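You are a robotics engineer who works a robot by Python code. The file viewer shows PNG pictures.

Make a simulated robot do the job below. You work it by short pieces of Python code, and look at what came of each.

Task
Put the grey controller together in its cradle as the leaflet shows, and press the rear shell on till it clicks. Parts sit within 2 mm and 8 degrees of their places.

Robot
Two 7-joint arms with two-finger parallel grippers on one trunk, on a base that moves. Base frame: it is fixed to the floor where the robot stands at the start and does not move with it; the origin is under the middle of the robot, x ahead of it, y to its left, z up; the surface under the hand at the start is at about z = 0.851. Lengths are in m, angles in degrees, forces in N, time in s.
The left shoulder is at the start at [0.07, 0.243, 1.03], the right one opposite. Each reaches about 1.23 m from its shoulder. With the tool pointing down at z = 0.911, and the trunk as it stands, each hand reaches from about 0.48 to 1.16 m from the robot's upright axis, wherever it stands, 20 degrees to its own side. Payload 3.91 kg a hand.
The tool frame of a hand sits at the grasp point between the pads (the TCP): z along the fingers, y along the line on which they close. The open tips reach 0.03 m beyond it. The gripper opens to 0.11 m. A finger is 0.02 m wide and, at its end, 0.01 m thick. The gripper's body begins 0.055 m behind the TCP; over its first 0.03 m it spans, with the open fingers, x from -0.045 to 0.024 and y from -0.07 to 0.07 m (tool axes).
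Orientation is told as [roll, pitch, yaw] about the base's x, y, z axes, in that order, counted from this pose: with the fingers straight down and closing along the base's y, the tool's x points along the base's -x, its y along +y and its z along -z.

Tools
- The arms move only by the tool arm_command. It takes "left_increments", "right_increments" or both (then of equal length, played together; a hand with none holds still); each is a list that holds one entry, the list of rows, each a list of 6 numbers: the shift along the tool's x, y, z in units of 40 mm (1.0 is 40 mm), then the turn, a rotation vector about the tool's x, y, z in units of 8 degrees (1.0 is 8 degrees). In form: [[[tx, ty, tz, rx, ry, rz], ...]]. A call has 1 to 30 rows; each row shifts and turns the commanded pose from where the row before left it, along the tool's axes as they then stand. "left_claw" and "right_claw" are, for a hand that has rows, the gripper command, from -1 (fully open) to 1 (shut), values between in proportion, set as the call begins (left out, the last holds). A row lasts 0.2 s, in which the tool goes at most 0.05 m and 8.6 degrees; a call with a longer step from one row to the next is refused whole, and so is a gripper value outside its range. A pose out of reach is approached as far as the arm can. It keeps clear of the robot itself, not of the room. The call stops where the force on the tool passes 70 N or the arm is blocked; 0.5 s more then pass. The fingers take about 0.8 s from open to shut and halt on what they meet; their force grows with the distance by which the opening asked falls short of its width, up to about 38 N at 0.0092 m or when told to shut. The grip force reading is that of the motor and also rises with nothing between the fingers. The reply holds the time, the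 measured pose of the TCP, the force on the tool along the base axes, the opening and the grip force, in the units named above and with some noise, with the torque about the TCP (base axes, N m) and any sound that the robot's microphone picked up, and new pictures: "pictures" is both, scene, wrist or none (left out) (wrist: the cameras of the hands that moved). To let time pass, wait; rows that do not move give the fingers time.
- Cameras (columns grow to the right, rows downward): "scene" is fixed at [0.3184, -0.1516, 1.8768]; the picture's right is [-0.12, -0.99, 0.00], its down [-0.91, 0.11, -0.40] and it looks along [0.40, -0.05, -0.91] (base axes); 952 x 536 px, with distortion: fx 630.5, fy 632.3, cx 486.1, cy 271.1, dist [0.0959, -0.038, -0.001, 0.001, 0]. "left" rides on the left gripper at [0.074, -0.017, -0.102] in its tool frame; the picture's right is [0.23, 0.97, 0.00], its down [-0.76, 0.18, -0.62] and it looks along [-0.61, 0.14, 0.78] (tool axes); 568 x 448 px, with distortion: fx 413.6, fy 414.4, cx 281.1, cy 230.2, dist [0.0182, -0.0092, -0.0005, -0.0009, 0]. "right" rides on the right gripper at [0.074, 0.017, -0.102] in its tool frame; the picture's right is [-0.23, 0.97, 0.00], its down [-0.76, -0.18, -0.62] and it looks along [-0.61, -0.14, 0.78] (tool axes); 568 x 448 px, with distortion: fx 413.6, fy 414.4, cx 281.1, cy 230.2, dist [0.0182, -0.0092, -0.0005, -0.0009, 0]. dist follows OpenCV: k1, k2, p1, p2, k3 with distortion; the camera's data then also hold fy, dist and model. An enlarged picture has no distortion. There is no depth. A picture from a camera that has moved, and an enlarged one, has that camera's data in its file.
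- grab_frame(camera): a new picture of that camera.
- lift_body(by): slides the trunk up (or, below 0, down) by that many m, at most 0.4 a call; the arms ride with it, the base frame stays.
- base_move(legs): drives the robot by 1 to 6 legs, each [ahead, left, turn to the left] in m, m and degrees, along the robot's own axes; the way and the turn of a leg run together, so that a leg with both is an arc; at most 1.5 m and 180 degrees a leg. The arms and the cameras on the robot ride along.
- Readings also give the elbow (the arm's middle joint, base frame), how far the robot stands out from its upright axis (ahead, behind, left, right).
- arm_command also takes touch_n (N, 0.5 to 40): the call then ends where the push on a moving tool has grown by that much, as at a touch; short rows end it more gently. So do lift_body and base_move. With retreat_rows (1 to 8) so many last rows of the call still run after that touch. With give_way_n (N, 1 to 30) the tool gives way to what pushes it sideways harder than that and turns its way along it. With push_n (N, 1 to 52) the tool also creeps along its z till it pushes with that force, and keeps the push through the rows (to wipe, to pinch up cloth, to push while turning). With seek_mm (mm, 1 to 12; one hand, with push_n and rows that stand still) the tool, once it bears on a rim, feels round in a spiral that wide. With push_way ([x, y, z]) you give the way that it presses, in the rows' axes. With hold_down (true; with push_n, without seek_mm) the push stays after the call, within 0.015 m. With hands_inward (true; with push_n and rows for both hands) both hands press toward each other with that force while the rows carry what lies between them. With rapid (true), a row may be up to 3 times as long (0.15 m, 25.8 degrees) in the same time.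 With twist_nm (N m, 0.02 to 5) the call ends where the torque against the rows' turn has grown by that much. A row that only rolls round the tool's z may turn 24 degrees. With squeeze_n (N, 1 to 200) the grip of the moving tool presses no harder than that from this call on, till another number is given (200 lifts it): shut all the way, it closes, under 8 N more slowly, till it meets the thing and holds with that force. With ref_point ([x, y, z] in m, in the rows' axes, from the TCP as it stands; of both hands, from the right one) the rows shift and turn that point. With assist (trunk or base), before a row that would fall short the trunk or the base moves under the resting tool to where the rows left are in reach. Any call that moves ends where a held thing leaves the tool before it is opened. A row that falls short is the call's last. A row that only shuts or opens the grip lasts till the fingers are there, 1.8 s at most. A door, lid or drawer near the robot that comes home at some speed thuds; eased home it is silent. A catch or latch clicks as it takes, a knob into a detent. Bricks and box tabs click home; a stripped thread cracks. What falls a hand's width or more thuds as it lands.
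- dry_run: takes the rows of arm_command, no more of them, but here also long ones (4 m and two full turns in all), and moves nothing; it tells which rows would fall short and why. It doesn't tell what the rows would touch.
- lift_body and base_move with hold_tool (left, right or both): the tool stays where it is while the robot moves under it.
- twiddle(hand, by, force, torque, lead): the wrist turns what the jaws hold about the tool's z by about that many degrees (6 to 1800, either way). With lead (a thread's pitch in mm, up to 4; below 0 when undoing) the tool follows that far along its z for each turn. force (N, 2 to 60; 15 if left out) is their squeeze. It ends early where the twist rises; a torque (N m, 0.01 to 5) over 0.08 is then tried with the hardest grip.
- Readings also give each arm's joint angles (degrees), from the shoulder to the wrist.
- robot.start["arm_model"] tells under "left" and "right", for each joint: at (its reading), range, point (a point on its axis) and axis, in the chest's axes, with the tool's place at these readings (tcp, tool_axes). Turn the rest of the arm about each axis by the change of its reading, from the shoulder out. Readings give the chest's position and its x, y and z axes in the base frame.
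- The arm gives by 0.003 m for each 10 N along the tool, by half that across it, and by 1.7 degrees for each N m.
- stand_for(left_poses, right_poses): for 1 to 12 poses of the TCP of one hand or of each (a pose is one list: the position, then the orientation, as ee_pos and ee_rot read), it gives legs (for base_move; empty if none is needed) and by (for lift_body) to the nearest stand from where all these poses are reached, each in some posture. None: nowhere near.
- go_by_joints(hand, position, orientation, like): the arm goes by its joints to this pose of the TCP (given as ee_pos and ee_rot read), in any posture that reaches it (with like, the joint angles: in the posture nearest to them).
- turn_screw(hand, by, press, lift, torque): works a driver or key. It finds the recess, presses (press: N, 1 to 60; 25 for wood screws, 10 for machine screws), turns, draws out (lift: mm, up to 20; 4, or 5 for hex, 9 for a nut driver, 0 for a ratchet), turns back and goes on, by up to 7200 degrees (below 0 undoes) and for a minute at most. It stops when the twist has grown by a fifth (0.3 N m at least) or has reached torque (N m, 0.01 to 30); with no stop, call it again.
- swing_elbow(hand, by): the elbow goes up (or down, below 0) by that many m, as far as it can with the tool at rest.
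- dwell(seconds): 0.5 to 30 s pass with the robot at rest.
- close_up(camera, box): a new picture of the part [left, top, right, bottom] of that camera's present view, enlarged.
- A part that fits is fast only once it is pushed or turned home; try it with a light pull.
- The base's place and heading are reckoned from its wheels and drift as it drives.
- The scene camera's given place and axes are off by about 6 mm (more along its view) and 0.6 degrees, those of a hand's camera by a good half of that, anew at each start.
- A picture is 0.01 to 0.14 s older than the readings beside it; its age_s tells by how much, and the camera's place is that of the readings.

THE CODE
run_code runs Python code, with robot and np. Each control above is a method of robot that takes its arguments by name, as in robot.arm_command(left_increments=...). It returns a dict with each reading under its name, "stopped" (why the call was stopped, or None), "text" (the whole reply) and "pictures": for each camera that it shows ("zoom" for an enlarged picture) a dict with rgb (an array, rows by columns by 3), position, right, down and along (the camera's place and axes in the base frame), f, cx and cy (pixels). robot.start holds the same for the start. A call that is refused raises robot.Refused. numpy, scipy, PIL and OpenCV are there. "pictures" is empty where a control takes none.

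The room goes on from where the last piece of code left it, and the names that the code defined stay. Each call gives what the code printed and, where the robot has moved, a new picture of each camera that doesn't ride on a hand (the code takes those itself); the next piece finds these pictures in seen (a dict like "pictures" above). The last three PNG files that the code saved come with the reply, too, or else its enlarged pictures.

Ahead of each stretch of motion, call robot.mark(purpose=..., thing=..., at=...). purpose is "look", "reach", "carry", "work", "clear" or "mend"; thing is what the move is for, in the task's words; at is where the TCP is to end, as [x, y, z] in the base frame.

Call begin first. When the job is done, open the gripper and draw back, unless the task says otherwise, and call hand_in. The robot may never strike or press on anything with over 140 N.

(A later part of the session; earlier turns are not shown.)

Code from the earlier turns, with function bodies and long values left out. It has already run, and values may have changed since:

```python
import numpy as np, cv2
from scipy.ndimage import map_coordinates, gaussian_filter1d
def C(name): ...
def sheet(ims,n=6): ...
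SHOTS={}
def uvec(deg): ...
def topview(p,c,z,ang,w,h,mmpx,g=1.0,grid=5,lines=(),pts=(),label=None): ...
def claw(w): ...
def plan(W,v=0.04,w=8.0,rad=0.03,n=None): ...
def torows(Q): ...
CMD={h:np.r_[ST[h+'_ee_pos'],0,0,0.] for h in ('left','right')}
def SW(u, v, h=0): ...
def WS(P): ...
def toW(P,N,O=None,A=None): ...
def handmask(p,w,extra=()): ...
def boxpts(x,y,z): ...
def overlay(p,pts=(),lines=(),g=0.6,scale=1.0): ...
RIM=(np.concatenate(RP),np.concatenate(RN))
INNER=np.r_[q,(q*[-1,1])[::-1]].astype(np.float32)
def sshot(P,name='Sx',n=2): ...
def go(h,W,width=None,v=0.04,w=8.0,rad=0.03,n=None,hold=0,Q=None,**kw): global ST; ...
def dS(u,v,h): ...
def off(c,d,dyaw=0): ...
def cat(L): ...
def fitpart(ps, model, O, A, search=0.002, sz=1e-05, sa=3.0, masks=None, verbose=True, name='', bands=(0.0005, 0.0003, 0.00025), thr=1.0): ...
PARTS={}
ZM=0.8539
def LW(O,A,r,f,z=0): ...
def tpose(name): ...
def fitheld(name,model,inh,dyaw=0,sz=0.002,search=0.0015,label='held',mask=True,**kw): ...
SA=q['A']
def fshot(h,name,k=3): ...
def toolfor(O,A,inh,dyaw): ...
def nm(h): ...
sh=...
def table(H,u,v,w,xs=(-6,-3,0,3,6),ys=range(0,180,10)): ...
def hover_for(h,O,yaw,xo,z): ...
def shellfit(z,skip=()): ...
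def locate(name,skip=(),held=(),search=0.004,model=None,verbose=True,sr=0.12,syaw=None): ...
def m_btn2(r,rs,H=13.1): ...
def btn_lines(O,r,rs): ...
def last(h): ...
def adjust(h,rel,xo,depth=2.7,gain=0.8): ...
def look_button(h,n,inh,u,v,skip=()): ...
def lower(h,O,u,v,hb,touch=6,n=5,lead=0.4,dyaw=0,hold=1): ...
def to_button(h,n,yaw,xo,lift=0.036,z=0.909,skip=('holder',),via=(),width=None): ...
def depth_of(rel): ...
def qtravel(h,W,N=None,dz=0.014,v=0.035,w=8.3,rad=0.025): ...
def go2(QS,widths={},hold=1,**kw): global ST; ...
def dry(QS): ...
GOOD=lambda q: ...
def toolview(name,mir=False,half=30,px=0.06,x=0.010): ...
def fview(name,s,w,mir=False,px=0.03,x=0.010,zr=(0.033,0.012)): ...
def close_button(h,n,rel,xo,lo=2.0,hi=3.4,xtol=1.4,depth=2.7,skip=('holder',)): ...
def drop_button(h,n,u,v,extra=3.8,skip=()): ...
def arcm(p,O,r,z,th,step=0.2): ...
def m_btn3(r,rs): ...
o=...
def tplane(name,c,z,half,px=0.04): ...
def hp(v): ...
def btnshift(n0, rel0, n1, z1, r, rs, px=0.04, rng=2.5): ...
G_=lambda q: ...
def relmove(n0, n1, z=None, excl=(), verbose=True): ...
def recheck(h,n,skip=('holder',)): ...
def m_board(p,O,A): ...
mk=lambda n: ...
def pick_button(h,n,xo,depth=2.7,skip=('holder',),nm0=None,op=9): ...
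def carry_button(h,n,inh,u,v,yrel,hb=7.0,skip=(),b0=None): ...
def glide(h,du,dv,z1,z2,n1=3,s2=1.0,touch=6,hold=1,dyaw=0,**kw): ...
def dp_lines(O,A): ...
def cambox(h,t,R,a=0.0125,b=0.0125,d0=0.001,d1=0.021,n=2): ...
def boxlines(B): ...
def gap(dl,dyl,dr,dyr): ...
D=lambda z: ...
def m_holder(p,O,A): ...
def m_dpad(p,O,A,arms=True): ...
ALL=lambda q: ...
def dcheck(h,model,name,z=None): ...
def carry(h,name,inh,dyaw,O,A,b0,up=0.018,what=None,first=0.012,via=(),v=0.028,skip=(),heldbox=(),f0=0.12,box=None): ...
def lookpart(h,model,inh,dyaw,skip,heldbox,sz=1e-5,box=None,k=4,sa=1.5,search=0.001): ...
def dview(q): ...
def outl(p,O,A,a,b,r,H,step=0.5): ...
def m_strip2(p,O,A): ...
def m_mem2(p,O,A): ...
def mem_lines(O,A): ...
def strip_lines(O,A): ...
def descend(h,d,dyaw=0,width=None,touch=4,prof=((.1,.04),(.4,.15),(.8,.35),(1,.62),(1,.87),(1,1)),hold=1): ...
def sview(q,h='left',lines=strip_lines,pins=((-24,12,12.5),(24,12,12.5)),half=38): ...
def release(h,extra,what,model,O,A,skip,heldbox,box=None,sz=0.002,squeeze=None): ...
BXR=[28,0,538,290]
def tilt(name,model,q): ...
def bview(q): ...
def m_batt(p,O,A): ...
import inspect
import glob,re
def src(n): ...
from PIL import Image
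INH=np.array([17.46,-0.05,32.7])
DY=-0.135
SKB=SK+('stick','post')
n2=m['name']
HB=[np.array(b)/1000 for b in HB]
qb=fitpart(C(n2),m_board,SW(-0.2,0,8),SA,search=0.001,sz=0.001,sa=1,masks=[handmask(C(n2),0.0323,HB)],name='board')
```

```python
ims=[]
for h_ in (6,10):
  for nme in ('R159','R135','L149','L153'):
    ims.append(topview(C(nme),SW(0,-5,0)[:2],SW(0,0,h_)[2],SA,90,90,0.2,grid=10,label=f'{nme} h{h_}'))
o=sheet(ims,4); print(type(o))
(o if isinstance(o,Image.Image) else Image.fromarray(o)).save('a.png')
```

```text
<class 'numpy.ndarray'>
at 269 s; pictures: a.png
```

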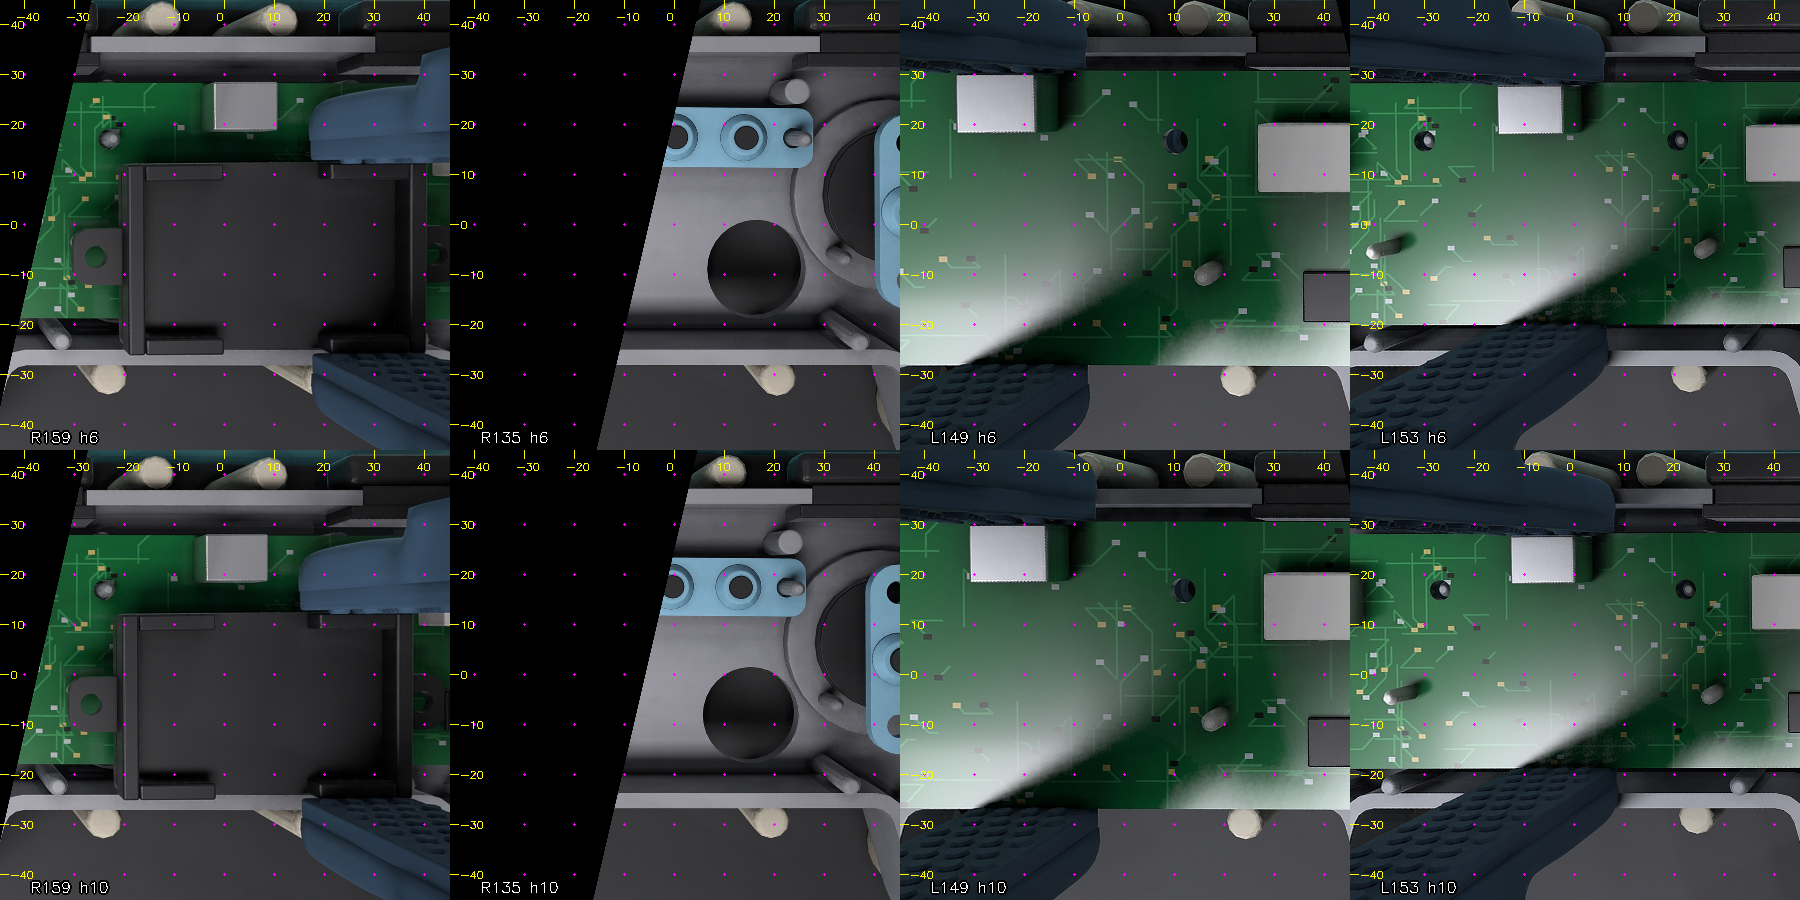

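```python
robot.mark(purpose='carry',thing='battery holder',at=[float(x) for x in toolfor(SW(-0.1,-8,9.6),SA-90,INH,DY)[:3]])
# turning about the TCP by -0.75 deg moves the holder centre (17.4 mm to the left) by +0.23 in v
r=descend('right',dS(-0.3,0.75,-4.3),dyaw=-0.75,touch=4,prof=((.4,.25),(.8,.55),(1,.85),(1,1)))
q=lookpart('right',m_holder,INH,DY,SKB,HB,box=BXR,k=4)
n=last('right')
o=sheet([topview(C(n),SW(-30,-8,0)[:2],SW(0,0,15.1)[2],SA,30,30,0.06,grid=5,label='h15'),topview(C(n),SW(0,-5,0)[:2],SW(0,0,16)[2],SA,90,90,0.18,grid=10)],2); Image.fromarray(o).save('a.png')
```

```text
5 rows
right t 270.1 pos [ 0.641  -0.1245  0.9334] rot [  0.    0.1 -76.8] | -cmd [-3.2 -1.4  2.6] [0.  0.1 0.5] F [-0.1, -1.1, 0.6] M [0.01, 0.0, 0.01] w 0.0323 grip 19.2 q [-47.4, 144.4, 50.2, 120.6, -64.9, 64.6, -35.9]
   ["right joints allow a turn about the tool's z of: [210.0, -140.0]"]
R160 score 0.75 inl 315/328 rms 0.042 dd [-1.5  2.3 -0.9] [-0.1  -0.08 -0.02] sd [0.23 0.31 0.16]
   tool [ 0.64   -0.1247  0.9336] [-0.09 0.03 -76.82] -cmd [-4.2 -1.7  2.8] tips at [18.37 -9.22 19.57]
   part at [ 0.91 -9.24 16.67] yaw-SA -90.12
held O [ 0.63619 -0.10832  0.90091] A -76.59 inl 145 / 210 rms 0.058 sd [0.02 0.03 0.01 0.07]
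   in hand [16.84  0.06 32.7 ] 0.23  shell [ 1.52 -9.13 16.67] -89.88
at 270 s; pictures: scene, a.png
```

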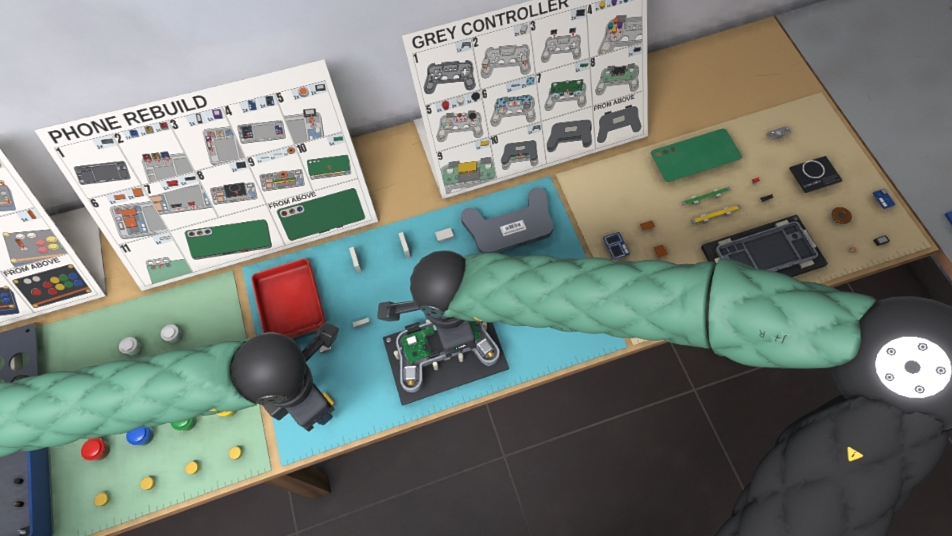

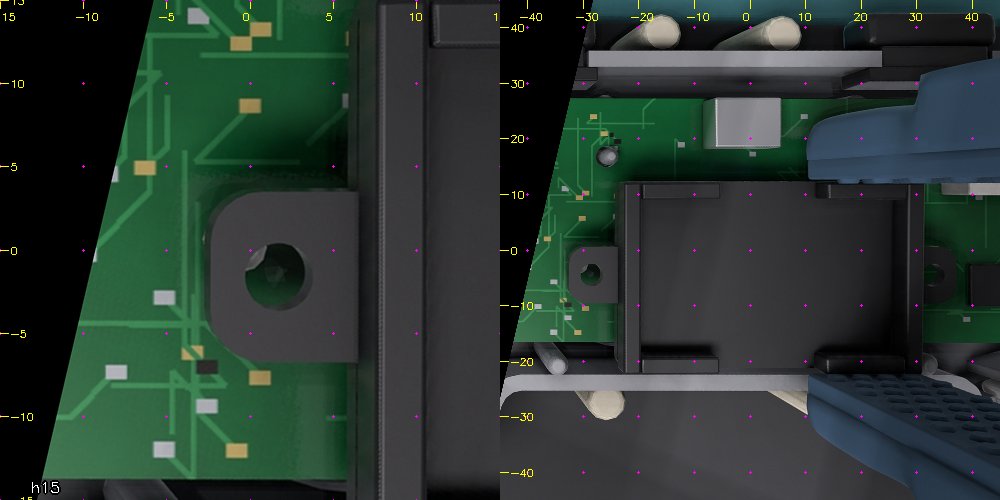

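```python
r=glide('right',-0.85,0.95,0.9,3.0,n1=3,s2=1.0,touch=5,dyaw=-0.15)
q=lookpart('right',m_holder,INH,DY,SKB,HB,box=BXR,k=4,search=0.0004)
n=last('right')
def hv(n,h_):
    o=sheet([topview(C(n),SW(-30,-8,0)[:2],SW(0,0,h_)[2],SA,24,24,0.048,grid=5,label='L'),topview(C(n),SW(30,-8,0)[:2],SW(0,0,h_)[2],SA,24,24,0.048,grid=5,g=0.6,label='R'),topview(C(n),SW(0,-5,0)[:2],SW(0,0,h_)[2],SA,90,90,0.18,grid=10)],3); Image.fromarray(o).save('a.png')
hv(n,WS(q['O'])[2]+2)
```

```text
7 rows
right t 271.7 pos [ 0.6425 -0.1206  0.9287] rot [ -0.2   0.1 -77.3] | -cmd [-2.4  1.4  1.8] [-0.2  0.1  0.2] F [-1.2, -0.7, -0.5] M [-0.02, 0.01, 0.0] w 0.0323 grip 18.6 q [-47.7, 144.9, 50.0, 120.3, -65.0, 64.2, -35.4]
   ["right joints allow a turn about the tool's z of: [210.0, -140.0]"]
R161 score 0.74 inl 341/360 rms 0.042 dd [-2.4  1.1 -0. ] [-0.02 -0.01  0.15] sd [0.23 0.12 0.04]
   tool [ 0.6415 -0.1228  0.9294] [-0.16 0.04 -77.08] -cmd [-3.4 -0.7  2.5] tips at [16.8  -7.34 15.36]
   part at [-0.67 -7.28 12.47] yaw-SA -90.38
held O [ 0.6377  -0.10627  0.89671] A -77.31 inl 136 / 210 rms 0.061 sd [0.02 0.02 0.01 0.08]
   in hand [16.92  0.06 32.7 ] -0.22  shell [-0.12 -7.18 12.47] -90.6
at 272 s; pictures: scene, a.png
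```

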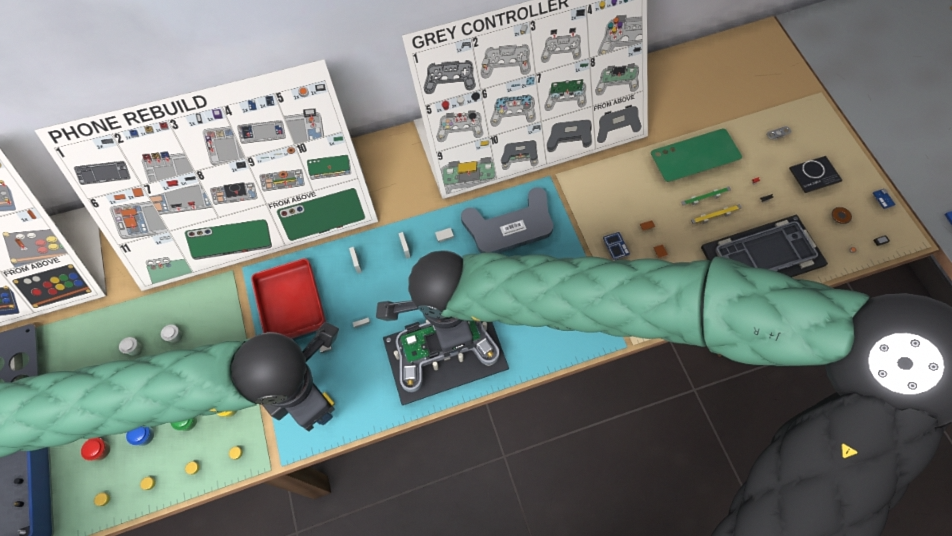

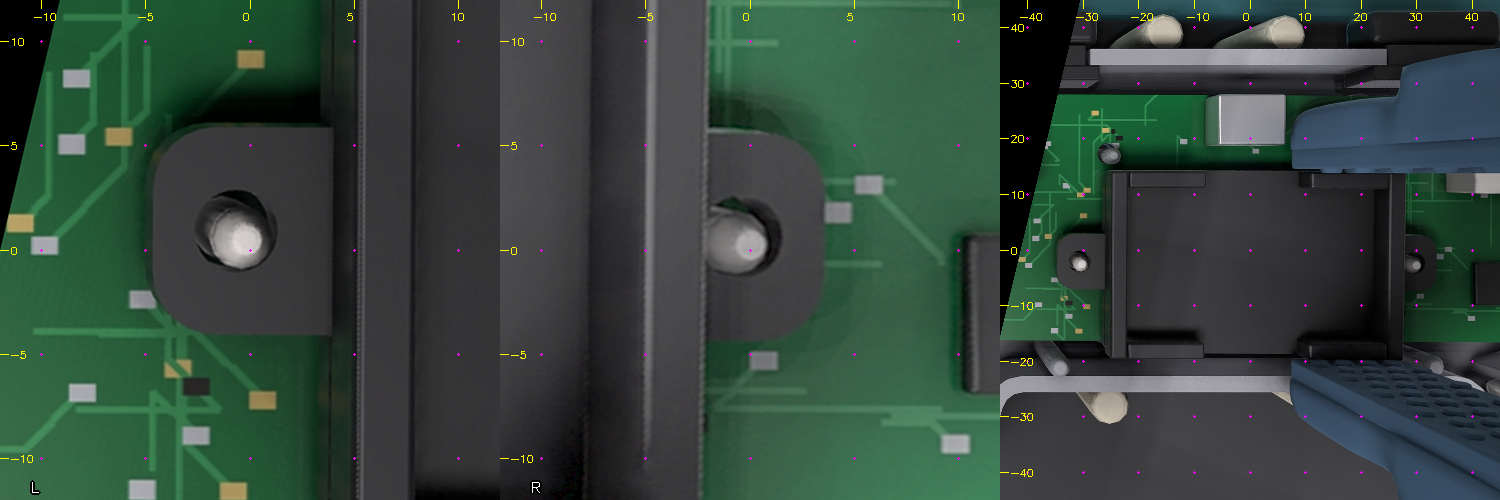

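```python
r=glide('right',0.15,-0.3,1.6,1.3,n1=2,s2=0.7,touch=4,dyaw=0.1)
q=lookpart('right',m_holder,INH,DY,SKB,HB,box=BXR,k=4,search=0.0004)
hv(last('right'),11.6)
```

```text
5 rows
right t 273.1 pos [ 0.6414 -0.1213  0.9261] rot [ -0.1   0.  -77.3] | -cmd [-3.3  1.   2.1] [-0.1  0.   0.1] F [-0.5, -0.9, 1.4] M [0.0, -0.03, -0.03] w 0.0323 grip 18.7 q [-47.7, 144.9, 49.8, 120.5, -65.3, 63.9, -35.1]
   ["right joints allow a turn about the tool's z of: [210.0, -140.0]"]
R162 score 0.75 inl 329/348 rms 0.040 dd [-1.   0.8  0.3] [-0.03 -0.06  0.21] sd [0.23 0.12 0.04]
   tool [ 0.6406 -0.1233  0.9269] [-0.08 0.01 -77.13] -cmd [-4.  -1.   2.8] tips at [17.1  -8.27 12.82]
   part at [-0.36 -8.19  9.92] yaw-SA -90.43
held O [ 0.63685 -0.10667  0.89416] A -77.08 inl 124 / 210 rms 0.038 sd [0.02 0.02 0.01 0.08]
   in hand [17.04  0.05 32.7 ] 0.05  shell [ 0.06 -8.1   9.92] -90.38
at 273 s; pictures: scene, a.png
```

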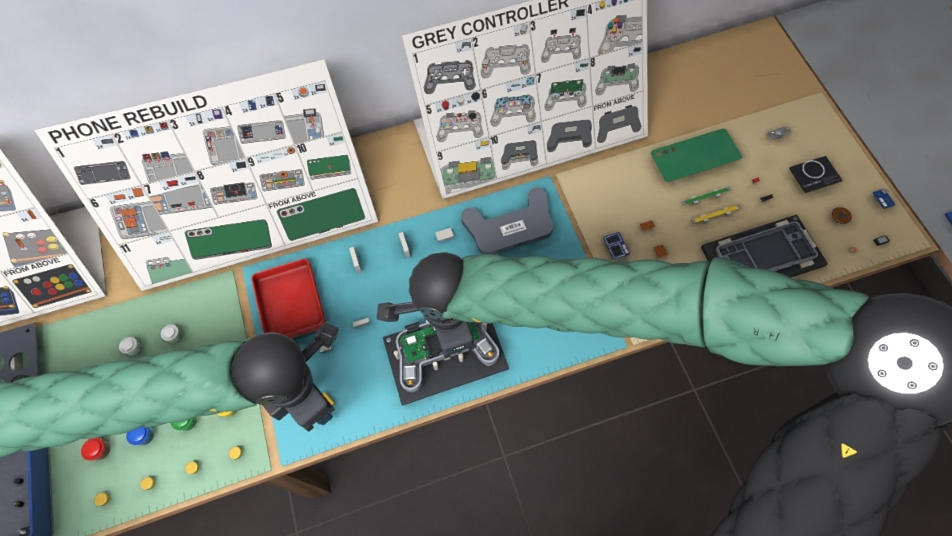

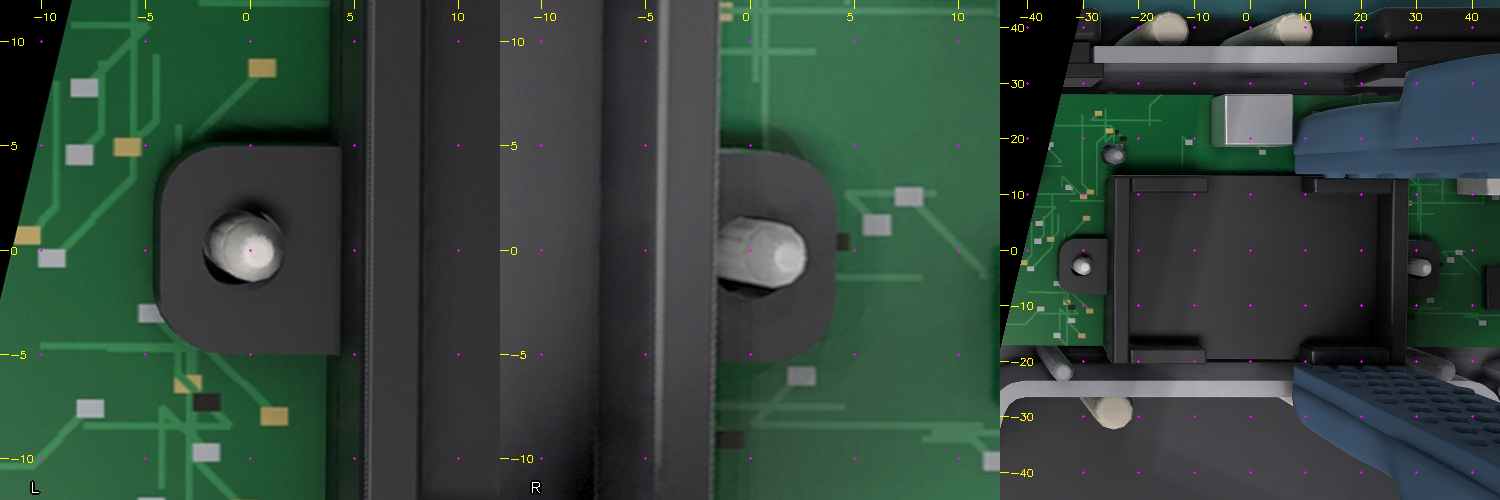

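```python
qHs=release('right',5,'battery holder',m_holder,SW(-0.2,-8.1,9.6),SA-90.3,SKB,HB,box=BXR,sz=0.001)
hv(last('right'),11.6)
```

```text
right t 273.9 pos [ 0.6415 -0.1209  0.9261] rot [ -0.1   0.  -77.4] | -cmd [-3.2  1.4  2.1] [-0.1  0.  -0. ] F [-0.9, -0.8, 1.3] M [-0.02, 0.03, 0.02] w 0.0374 grip 0.1 q [-47.7, 145.0, 49.8, 120.5, -65.2, 64.0, -35.1]
   ["right joints allow a turn about the tool's z of: [210.0, -140.0]"]
asked 0.0373 took 0.8
R163 score 0.76 inl 329/345 rms 0.044 dd [-0.5  0.6  0.2] [-0.03 -0.07  0.45] sd [0.23 0.12 0.04]
   tool [ 0.6415 -0.1227  0.9269] [-0.14 -0.03 -76.91] -cmd [-3.1 -0.5  2.8] tips at [16.79 -7.3  12.82]
battery holder O [ 0.63692 -0.10616  0.89441] A -77.09 inl 100 / 157 rms 0.025 sd [0.03 0.04 0.07 0.07]
   at [-0.42 -7.92 10.17] -90.39
at 274 s; pictures: scene, a.png
```

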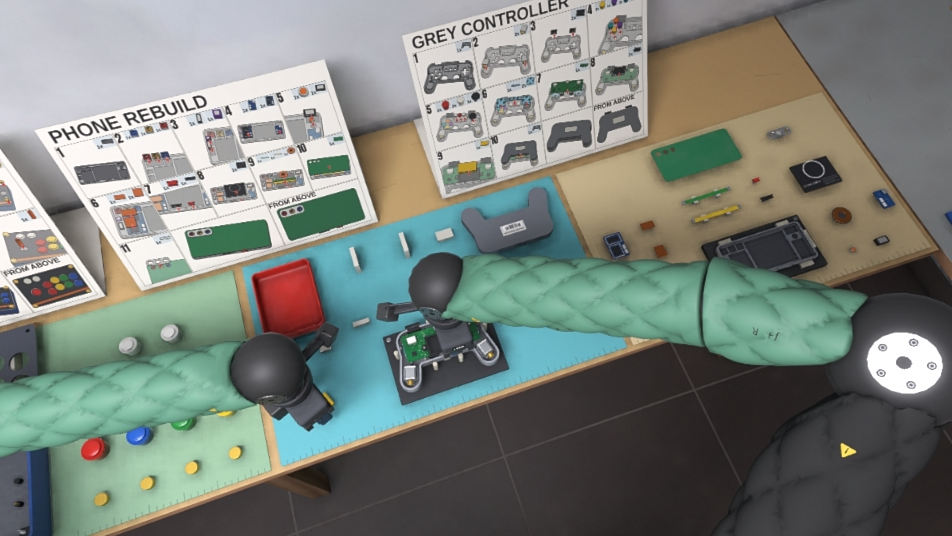

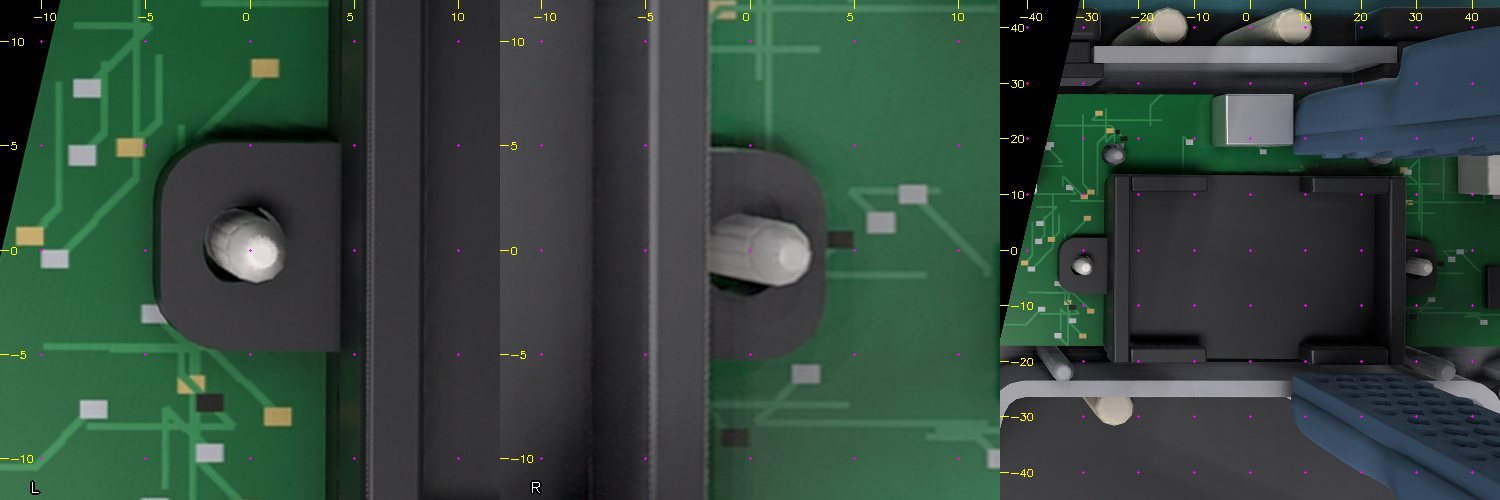

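```python
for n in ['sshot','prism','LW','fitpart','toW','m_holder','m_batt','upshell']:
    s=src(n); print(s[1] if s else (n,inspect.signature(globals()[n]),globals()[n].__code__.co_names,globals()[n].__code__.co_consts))
print(RIM[0].shape,INNER.shape, RIM[0].min(0),RIM[0].max(0))
import matplotlib; matplotlib.use('Agg'); import matplotlib.pyplot as plt
plt.figure(figsize=(10,8)); plt.plot(RIM[0][:,0],RIM[0][:,1],'.',ms=2); I=INNER.reshape(-1,2); plt.plot(I[:,0],I[:,1],'-',lw=.5); plt.axis('equal'); plt.grid(); plt.savefig('a.png')
```

```text
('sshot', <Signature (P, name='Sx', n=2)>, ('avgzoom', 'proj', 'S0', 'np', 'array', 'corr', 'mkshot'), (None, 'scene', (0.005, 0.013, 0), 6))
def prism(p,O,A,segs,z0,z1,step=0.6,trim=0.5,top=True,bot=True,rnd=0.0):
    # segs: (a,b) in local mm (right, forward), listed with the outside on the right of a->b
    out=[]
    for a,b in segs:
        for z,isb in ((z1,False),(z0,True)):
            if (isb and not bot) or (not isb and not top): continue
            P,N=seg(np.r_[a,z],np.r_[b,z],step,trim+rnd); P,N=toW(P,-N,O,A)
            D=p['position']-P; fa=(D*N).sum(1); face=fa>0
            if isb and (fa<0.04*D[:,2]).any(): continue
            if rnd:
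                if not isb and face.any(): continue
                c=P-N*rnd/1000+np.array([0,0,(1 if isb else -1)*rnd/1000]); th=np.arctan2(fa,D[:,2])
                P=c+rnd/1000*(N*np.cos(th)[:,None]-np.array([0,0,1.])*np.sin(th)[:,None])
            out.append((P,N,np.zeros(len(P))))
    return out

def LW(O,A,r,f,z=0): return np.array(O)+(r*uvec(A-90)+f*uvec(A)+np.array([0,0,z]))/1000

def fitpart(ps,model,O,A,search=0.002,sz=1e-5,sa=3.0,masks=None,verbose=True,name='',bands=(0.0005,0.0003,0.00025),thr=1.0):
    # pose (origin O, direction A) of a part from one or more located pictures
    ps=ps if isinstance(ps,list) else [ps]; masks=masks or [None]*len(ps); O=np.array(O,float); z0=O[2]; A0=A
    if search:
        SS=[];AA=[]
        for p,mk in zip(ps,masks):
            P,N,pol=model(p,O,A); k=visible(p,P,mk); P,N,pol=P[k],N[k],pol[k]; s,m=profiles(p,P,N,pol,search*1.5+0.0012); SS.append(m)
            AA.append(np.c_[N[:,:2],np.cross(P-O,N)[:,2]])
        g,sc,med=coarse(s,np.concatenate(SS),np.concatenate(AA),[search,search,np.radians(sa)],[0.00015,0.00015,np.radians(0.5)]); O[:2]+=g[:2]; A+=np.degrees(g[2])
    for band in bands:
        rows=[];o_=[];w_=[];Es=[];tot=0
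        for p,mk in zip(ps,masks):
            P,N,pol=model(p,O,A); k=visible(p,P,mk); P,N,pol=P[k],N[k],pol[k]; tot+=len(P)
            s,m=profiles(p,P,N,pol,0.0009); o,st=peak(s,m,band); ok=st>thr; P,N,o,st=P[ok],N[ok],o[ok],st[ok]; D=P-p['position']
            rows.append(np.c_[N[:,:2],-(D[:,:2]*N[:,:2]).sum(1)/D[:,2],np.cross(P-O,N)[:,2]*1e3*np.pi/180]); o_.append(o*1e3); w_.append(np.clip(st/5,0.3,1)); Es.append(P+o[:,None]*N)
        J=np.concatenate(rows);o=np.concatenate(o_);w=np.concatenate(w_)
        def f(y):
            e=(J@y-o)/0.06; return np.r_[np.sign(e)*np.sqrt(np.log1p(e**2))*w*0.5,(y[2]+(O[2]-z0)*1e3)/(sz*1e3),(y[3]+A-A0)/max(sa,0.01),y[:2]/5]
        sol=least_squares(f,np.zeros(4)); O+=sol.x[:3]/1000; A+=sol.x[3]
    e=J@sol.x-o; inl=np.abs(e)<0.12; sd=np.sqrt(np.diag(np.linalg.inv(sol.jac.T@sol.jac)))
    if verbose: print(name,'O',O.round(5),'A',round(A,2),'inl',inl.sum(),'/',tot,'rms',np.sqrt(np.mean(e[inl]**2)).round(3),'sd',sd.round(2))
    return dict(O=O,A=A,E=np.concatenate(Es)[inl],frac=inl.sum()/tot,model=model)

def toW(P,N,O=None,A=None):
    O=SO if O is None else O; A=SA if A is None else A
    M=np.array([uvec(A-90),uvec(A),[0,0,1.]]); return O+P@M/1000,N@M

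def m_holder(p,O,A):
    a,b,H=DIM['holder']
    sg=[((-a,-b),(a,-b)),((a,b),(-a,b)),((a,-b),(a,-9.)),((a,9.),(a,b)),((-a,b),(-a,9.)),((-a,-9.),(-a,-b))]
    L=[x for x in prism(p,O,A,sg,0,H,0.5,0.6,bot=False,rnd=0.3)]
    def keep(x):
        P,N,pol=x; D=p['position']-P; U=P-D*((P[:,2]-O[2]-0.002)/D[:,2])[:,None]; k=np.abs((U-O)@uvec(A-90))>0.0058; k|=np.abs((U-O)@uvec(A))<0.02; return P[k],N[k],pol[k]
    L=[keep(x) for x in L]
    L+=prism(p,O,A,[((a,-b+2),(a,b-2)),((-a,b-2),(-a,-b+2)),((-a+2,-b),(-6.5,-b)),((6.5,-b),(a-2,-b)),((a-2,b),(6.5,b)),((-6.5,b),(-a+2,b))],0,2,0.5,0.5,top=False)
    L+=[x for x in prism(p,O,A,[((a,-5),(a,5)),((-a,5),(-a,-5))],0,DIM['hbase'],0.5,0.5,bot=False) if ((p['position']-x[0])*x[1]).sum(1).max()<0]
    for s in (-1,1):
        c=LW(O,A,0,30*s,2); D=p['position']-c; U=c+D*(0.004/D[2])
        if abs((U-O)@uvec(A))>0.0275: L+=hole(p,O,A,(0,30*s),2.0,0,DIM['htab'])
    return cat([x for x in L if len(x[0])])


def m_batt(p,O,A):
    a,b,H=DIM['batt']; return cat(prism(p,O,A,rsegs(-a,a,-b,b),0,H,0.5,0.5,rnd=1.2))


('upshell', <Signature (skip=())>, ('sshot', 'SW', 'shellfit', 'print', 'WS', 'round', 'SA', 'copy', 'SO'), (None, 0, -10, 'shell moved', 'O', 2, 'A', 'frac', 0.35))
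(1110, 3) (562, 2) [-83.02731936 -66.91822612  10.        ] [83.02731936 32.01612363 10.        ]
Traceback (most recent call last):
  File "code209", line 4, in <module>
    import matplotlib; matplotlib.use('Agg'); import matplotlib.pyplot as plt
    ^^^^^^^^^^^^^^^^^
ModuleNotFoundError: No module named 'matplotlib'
at 274 s; pictures: none, as the robot has not moved
```

```python
code='''
import cv2
I_=INNER.reshape(-1,2).astype(float)
def mkouter():
    s=20; im=np.zeros((140*s,200*s),np.uint8); cv2.fillPoly(im,[np.round((I_+[100,90])*s*8).astype(np.int32)],1,shift=3)
    d=cv2.distanceTransform(1-im,cv2.DIST_L2,cv2.DIST_MASK_PRECISE)
    c=max(cv2.findContours((d<=3*s).astype(np.uint8),cv2.RETR_EXTERNAL,cv2.CHAIN_APPROX_NONE)[0],key=len).reshape(-1,2)/s-[100,90]
    c=gaussian_filter1d(c,6,axis=0,mode='wrap'); L=np.r_[0,np.cumsum(np.linalg.norm(np.diff(c,axis=0),axis=1))]; t=np.arange(0,L[-1],0.7)
    P=np.c_[np.interp(t,L,c[:,0]),np.interp(t,L,c[:,1])]; T=gaussian_filter1d(np.roll(P,-1,0)-np.roll(P,1,0),1,axis=0,mode='wrap'); T/=np.linalg.norm(T,axis=1)[:,None]; N=np.c_[T[:,1],-T[:,0]]
    if N[P[:,0].argmax(),0]<0: N=-N
    return P,N
OUT,OUTN=mkouter(); OUTC=OUT.astype(np.float32).reshape(-1,1,2)
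REAR=dict(H=14.,grow=0.)
def m_rear(p,O,A,top=True,bot=True):
    H=REAR['H']; Pl=OUT+OUTN*REAR['grow']; out=[]
    M=np.array([uvec(A-90),uvec(A),[0,0,1.]]); c=(p['position']-O)@M.T*1000
    for z,isb in ((H,False),(0,True)):
        if (isb and not bot) or (not isb and not top): continue
        P=np.c_[Pl,np.full(len(Pl),z)]; N=np.c_[OUTN,np.zeros(len(Pl))]; k=np.ones(len(P),bool)
        if isb:
            D=c-P; k=(D*N).sum(1)>0.06*D[:,2]
            for f in (0.5,1):
                U=P+D*(H*f/D[:,2])[:,None]; k&=np.array([cv2.pointPolygonTest(OUTC,(float(a),float(b)),True) for a,b in U[:,:2]])<-0.3
        P,N=toW(P[k],N[k],O,A); out.append((P,N,np.zeros(len(P))))
    return cat(out)
def rearlines(O,A,zs=None):
    return [toW(np.c_[np.r_[OUT,OUT[:1]],np.full(len(OUT)+1,z)],np.zeros((1,3)),O,A)[0] for z in (zs or (0,REAR['H']))]
'''
open('lib38.py','w').write(code); exec(code)
print(OUT.min(0),OUT.max(0),len(OUT))
ps=sshot(np.array([0.85,-0.245,ZM+0.01]),'Srear',n=3); print(type(ps), ps.keys() if isinstance(ps,dict) else '')
Image.fromarray(topview(ps,np.array([0.85,-0.245]),ZM+0.014,12.57,220,160,0.2,grid=10)).save('a.png')
Image.fromarray(ps['rgb']).save('b.png')
```

```text
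[-82.99834459 -66.99580034] [82.99998366 32.        ] 744
<class 'dict'> dict_keys(['position', 'right', 'down', 'along', 'f', 'cx', 'cy', 'age_s', 'rgb', 'cam', 'name', 'nom'])
at 274 s; pictures: a.png, b.png
```

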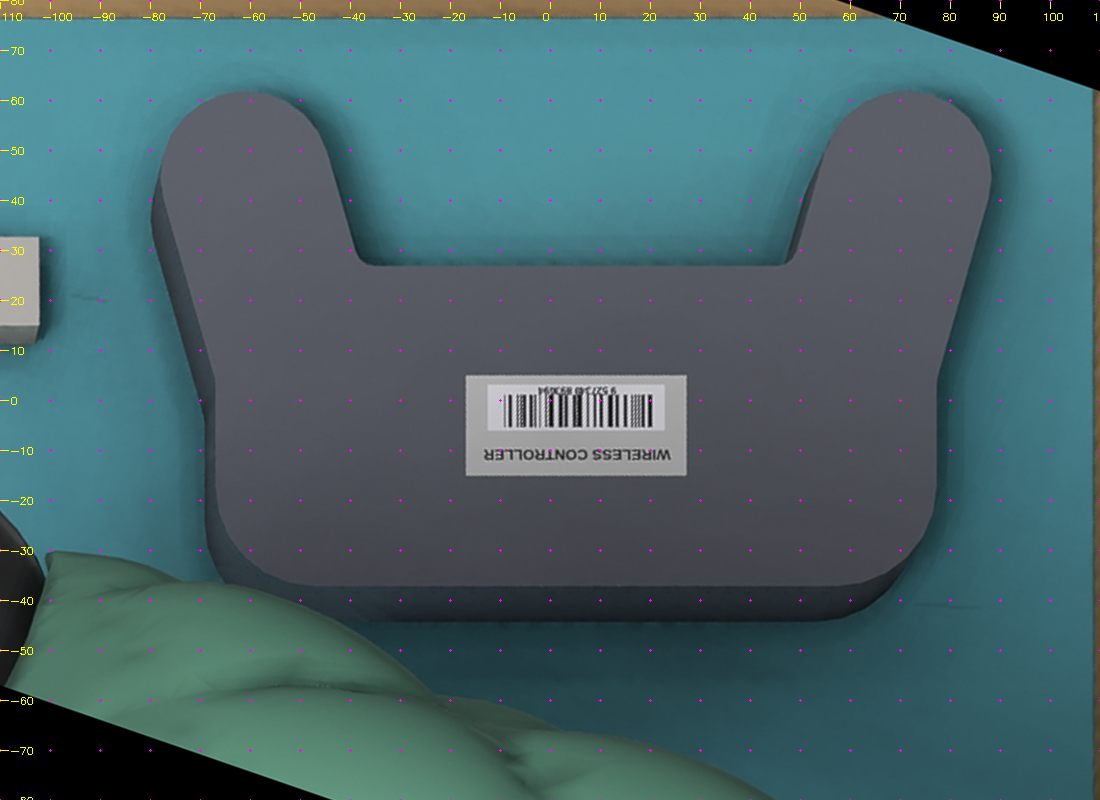

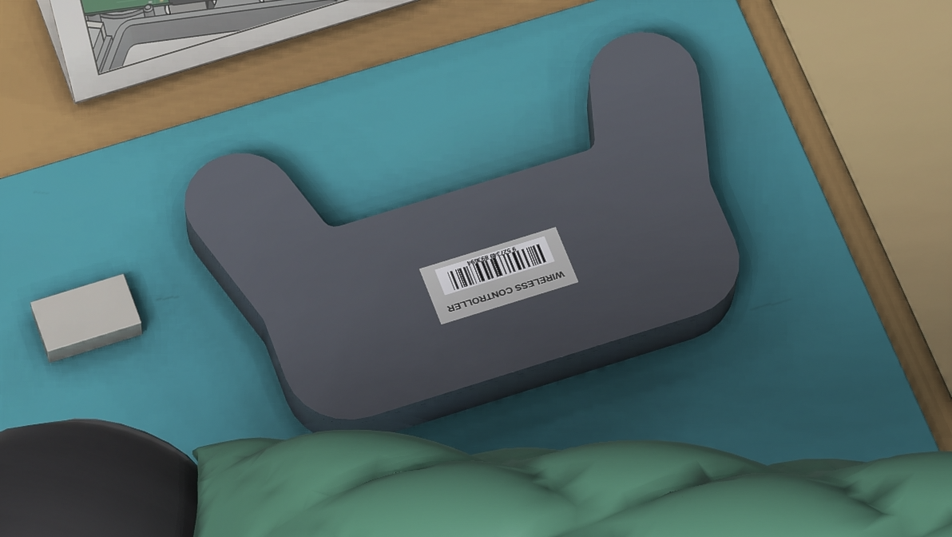

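```python
O0=LW([0.85,-0.245,ZM],12.57,5.2,-5); A0=192.57
res=[]
for H in (13,13.5,14,14.5,15,16):
    REAR['H']=H; q=fitpart(ps,m_rear,O0,A0,search=0.0015,sz=1e-5,sa=1,name=f'H{H}',bands=(0.0006,0.0004,0.0004))
for nme in ('R56','R57','R71','L84','L90'):
  for H in (13.5,14,14.5,15):
    REAR['H']=H
    try: q=fitpart(C(nme),m_rear,O0,A0,search=0.003,sz=1e-5,sa=1,name=f'{nme} H{H}',masks=[mk(nme)])
    except Exception as e: print(nme,e)
REAR['H']=14
Image.fromarray(sheet([cv2.resize(SHOTS[n]['rgb'],(568,448)) for n in ('R56','R57','R71','L84','L90')],3)).save('a.png')
```

```text
H13 O [ 0.84652 -0.25133  0.8539 ] A 192.59 inl 574 / 1078 rms 0.063 sd [0.01 0.02 0.01 0.01]
H13.5 O [ 0.84628 -0.25128  0.8539 ] A 192.59 inl 632 / 1078 rms 0.057 sd [0.01 0.01 0.01 0.01]
H14 O [ 0.84603 -0.25123  0.8539 ] A 192.6 inl 675 / 1077 rms 0.052 sd [0.01 0.01 0.01 0.01]
H14.5 O [ 0.84578 -0.25116  0.8539 ] A 192.59 inl 697 / 1077 rms 0.054 sd [0.01 0.01 0.01 0.01]
H15 O [ 0.84551 -0.25108  0.8539 ] A 192.57 inl 701 / 1077 rms 0.056 sd [0.01 0.01 0.01 0.01]
H16 O [ 0.84504 -0.25103  0.8539 ] A 192.59 inl 756 / 1076 rms 0.055 sd [0.01 0.01 0.01 0.01]
R56 H13.5 O [ 0.8467 -0.2512  0.8539] A 192.79 inl 224 / 483 rms 0.047 sd [0.02 0.02 0.01 0.02]
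R56 H14 O [ 0.84635 -0.25114  0.8539 ] A 192.79 inl 227 / 480 rms 0.047 sd [0.02 0.02 0.01 0.02]
R56 H14.5 O [ 0.846   -0.25109  0.8539 ] A 192.81 inl 246 / 479 rms 0.052 sd [0.02 0.02 0.01 0.02]
R56 H15 O [ 0.84565 -0.25104  0.8539 ] A 192.81 inl 219 / 477 rms 0.054 sd [0.02 0.02 0.01 0.02]
R57 H13.5 O [ 0.84702 -0.25153  0.8539 ] A 192.77 inl 182 / 397 rms 0.043 sd [0.02 0.02 0.01 0.03]
R57 H14 O [ 0.84661 -0.25141  0.8539 ] A 192.76 inl 189 / 392 rms 0.04 sd [0.02 0.02 0.01 0.03]
R57 H14.5 O [ 0.84621 -0.25127  0.8539 ] A 192.77 inl 169 / 391 rms 0.039 sd [0.02 0.02 0.01 0.03]
R57 H15 O [ 0.84581 -0.25114  0.8539 ] A 192.78 inl 181 / 388 rms 0.04 sd [0.02 0.02 0.01 0.03]
R71 H13.5 O [ 0.8475 -0.2519  0.8539] A 192.63 inl 170 / 316 rms 0.042 sd [0.02 0.04 0.01 0.03]
R71 H14 O [ 0.847   -0.25169  0.8539 ] A 192.63 inl 187 / 316 rms 0.042 sd [0.02 0.04 0.01 0.03]
R71 H14.5 O [ 0.84651 -0.25148  0.8539 ] A 192.62 inl 184 / 315 rms 0.045 sd [0.02 0.03 0.01 0.03]
R71 H15 O [ 0.84602 -0.25128  0.8539 ] A 192.62 inl 160 / 314 rms 0.037 sd [0.02 0.03 0.01 0.03]
L84 H13.5 O [ 0.84631 -0.25121  0.8539 ] A 192.6 inl 145 / 259 rms 0.052 sd [0.05 0.03 0.01 0.06]
L84 H14 O [ 0.84517 -0.25084  0.8539 ] A 191.88 inl 126 / 257 rms 0.062 sd [0.07 0.04 0.01 0.06]
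L84 H14.5 O [ 0.84512 -0.25098  0.8539 ] A 192.1 inl 144 / 256 rms 0.06 sd [0.06 0.04 0.01 0.06]
L84 H15 O [ 0.84507 -0.25111  0.8539 ] A 192.32 inl 171 / 255 rms 0.062 sd [0.05 0.03 0.01 0.05]
L90 H13.5 O [ 0.84666 -0.25134  0.8539 ] A 192.74 inl 121 / 249 rms 0.054 sd [0.08 0.04 0.01 0.07]
L90 H14 O [ 0.84634 -0.25133  0.8539 ] A 192.73 inl 130 / 249 rms 0.049 sd [0.07 0.03 0.01 0.06]
L90 H14.5 O [ 0.84601 -0.2513   0.8539 ] A 192.68 inl 125 / 248 rms 0.049 sd [0.08 0.03 0.01 0.06]
L90 H15 O [ 0.84569 -0.2513   0.8539 ] A 192.7 inl 155 / 247 rms 0.054 sd [0.08 0.03 0.01 0.06]
at 274 s; pictures: a.png
```

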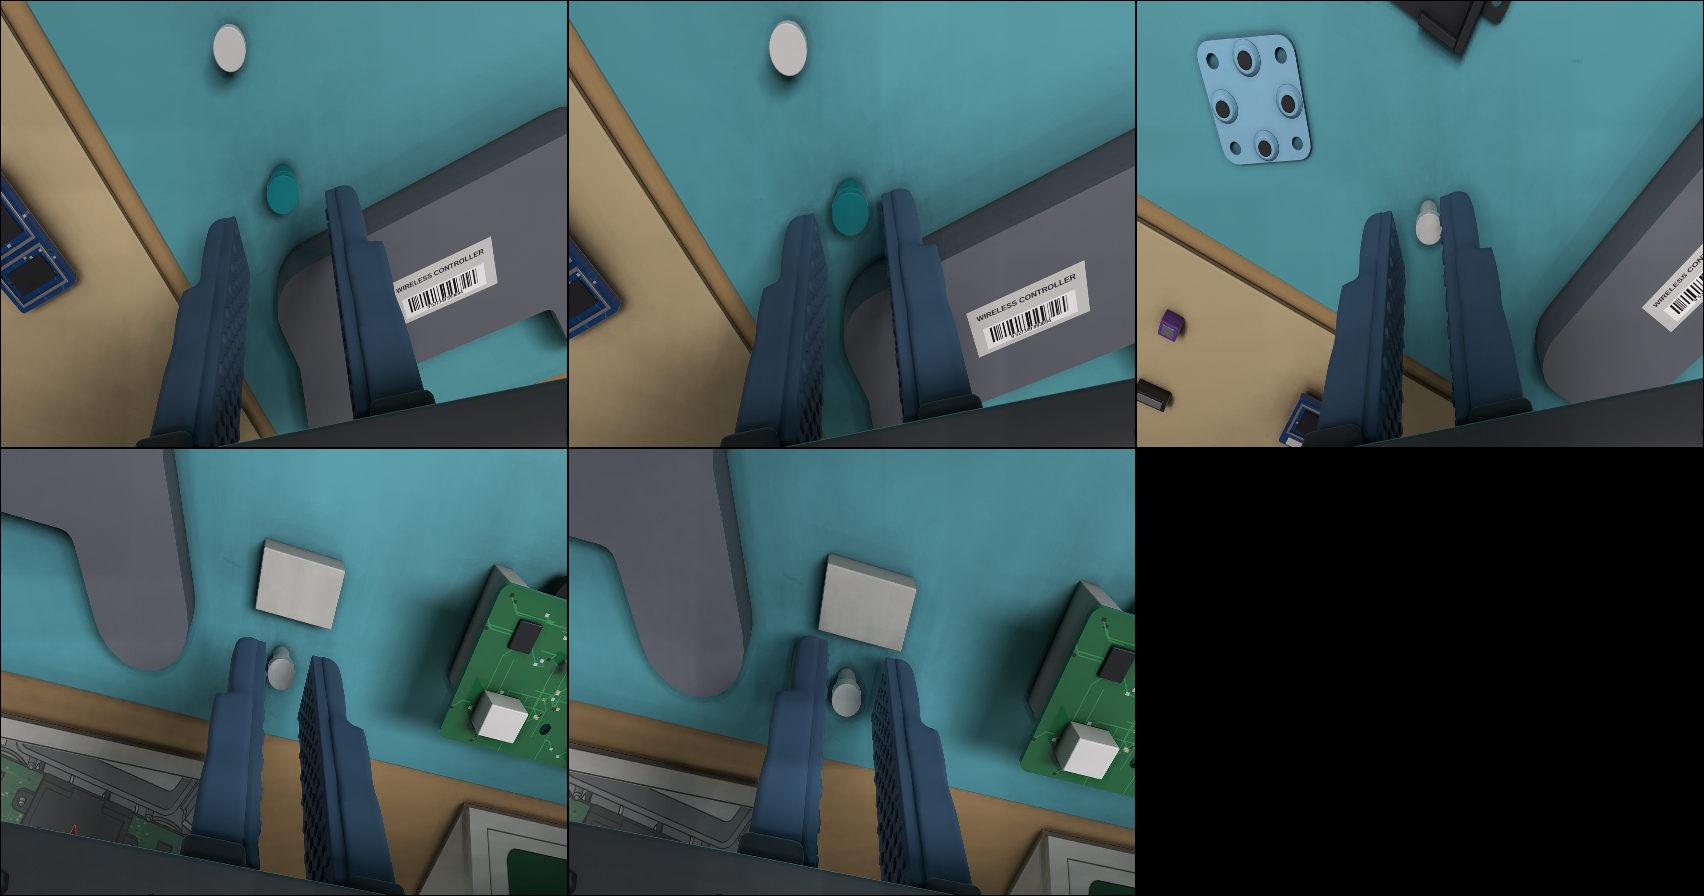

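```python
REAR['H']=15.5
RO=np.array([0.8453,-0.2511,ZM]); RA=192.6
PARTS['rear']=dict(O=RO.copy(),A=RA,model=m_rear)
c=CMD['right'].copy()
T=np.r_[RO[:2]+[0.003,0.0],ZM+0.016+0.014+0.0298-0.0025,0,0,RA-270]
a=off(c,[0.002,-0.001,0.02]); b=T.copy(); b[2]=a[2]+0.002; b[:2]=T[:2]-0.12*(T[:2]-c[:2])
Q=plan([c,off(c,[0,0,0.012]),a],0.012,8,0.01)
Q2=plan([a,b,T],0.035,8,0.025)
print(len(Q),len(Q2)); print(dry({'right':np.array(list(Q[1:])+list(Q2[1:]))}) if False else robot.dry_run(right_increments=[torows(np.array(list(Q)+list(Q2[1:])))])['text'][:400])
robot.mark(purpose='clear',thing='battery holder',at=[float(x) for x in a[:3]])
go('right',None,Q=[off(c,[0,0,0.004]),off(c,[0,0,0.012]),a])
robot.mark(purpose='reach',thing='rear shell',at=[float(RO[0]),float(RO[1]),float(ZM+0.034)])
go('right',[b,T],width=0.082,v=0.035,rad=0.025,hold=1)
m=fshot('right',nm('right')); Image.fromarray(m['rgb']).resize((1136,896)).save('a.png')
```

```text
5 11
every row is in reach
3 rows
right t 274.9 pos [ 0.6426 -0.1221  0.9453] rot [ -0.2  -0.1 -77.2] | -cmd [-4.1  1.2  1.3] [-0.2 -0.1  0.2] F [-0.2, 0.0, 1.0] M [0.05, 0.0, 0.02] w 0.0374 grip 0.1 q [-46.4, 144.6, 50.5, 119.9, -63.5, 65.4, -36.2]
   ["right joints allow a turn about the tool's z of: [210.0, -140.0]"]
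11 rows
right t 277.4 pos [ 0.8458 -0.2512  0.9115] rot [  0.    0.1 -77.4] | -cmd [-2.5 -0.1  0.3] [0.  0.1 0. ] F [0.5, 1.0, 0.2] M [-0.01, 0.0, -0.04] w 0.0819 grip 0.0 q [-56.6, 143.0, 48.3, 93.4, -63.8, 70.0, -60.5]
   ["right joints allow a turn about the tool's z of: [230.0, -110.0]"]
at 277 s; pictures: scene, a.png
```

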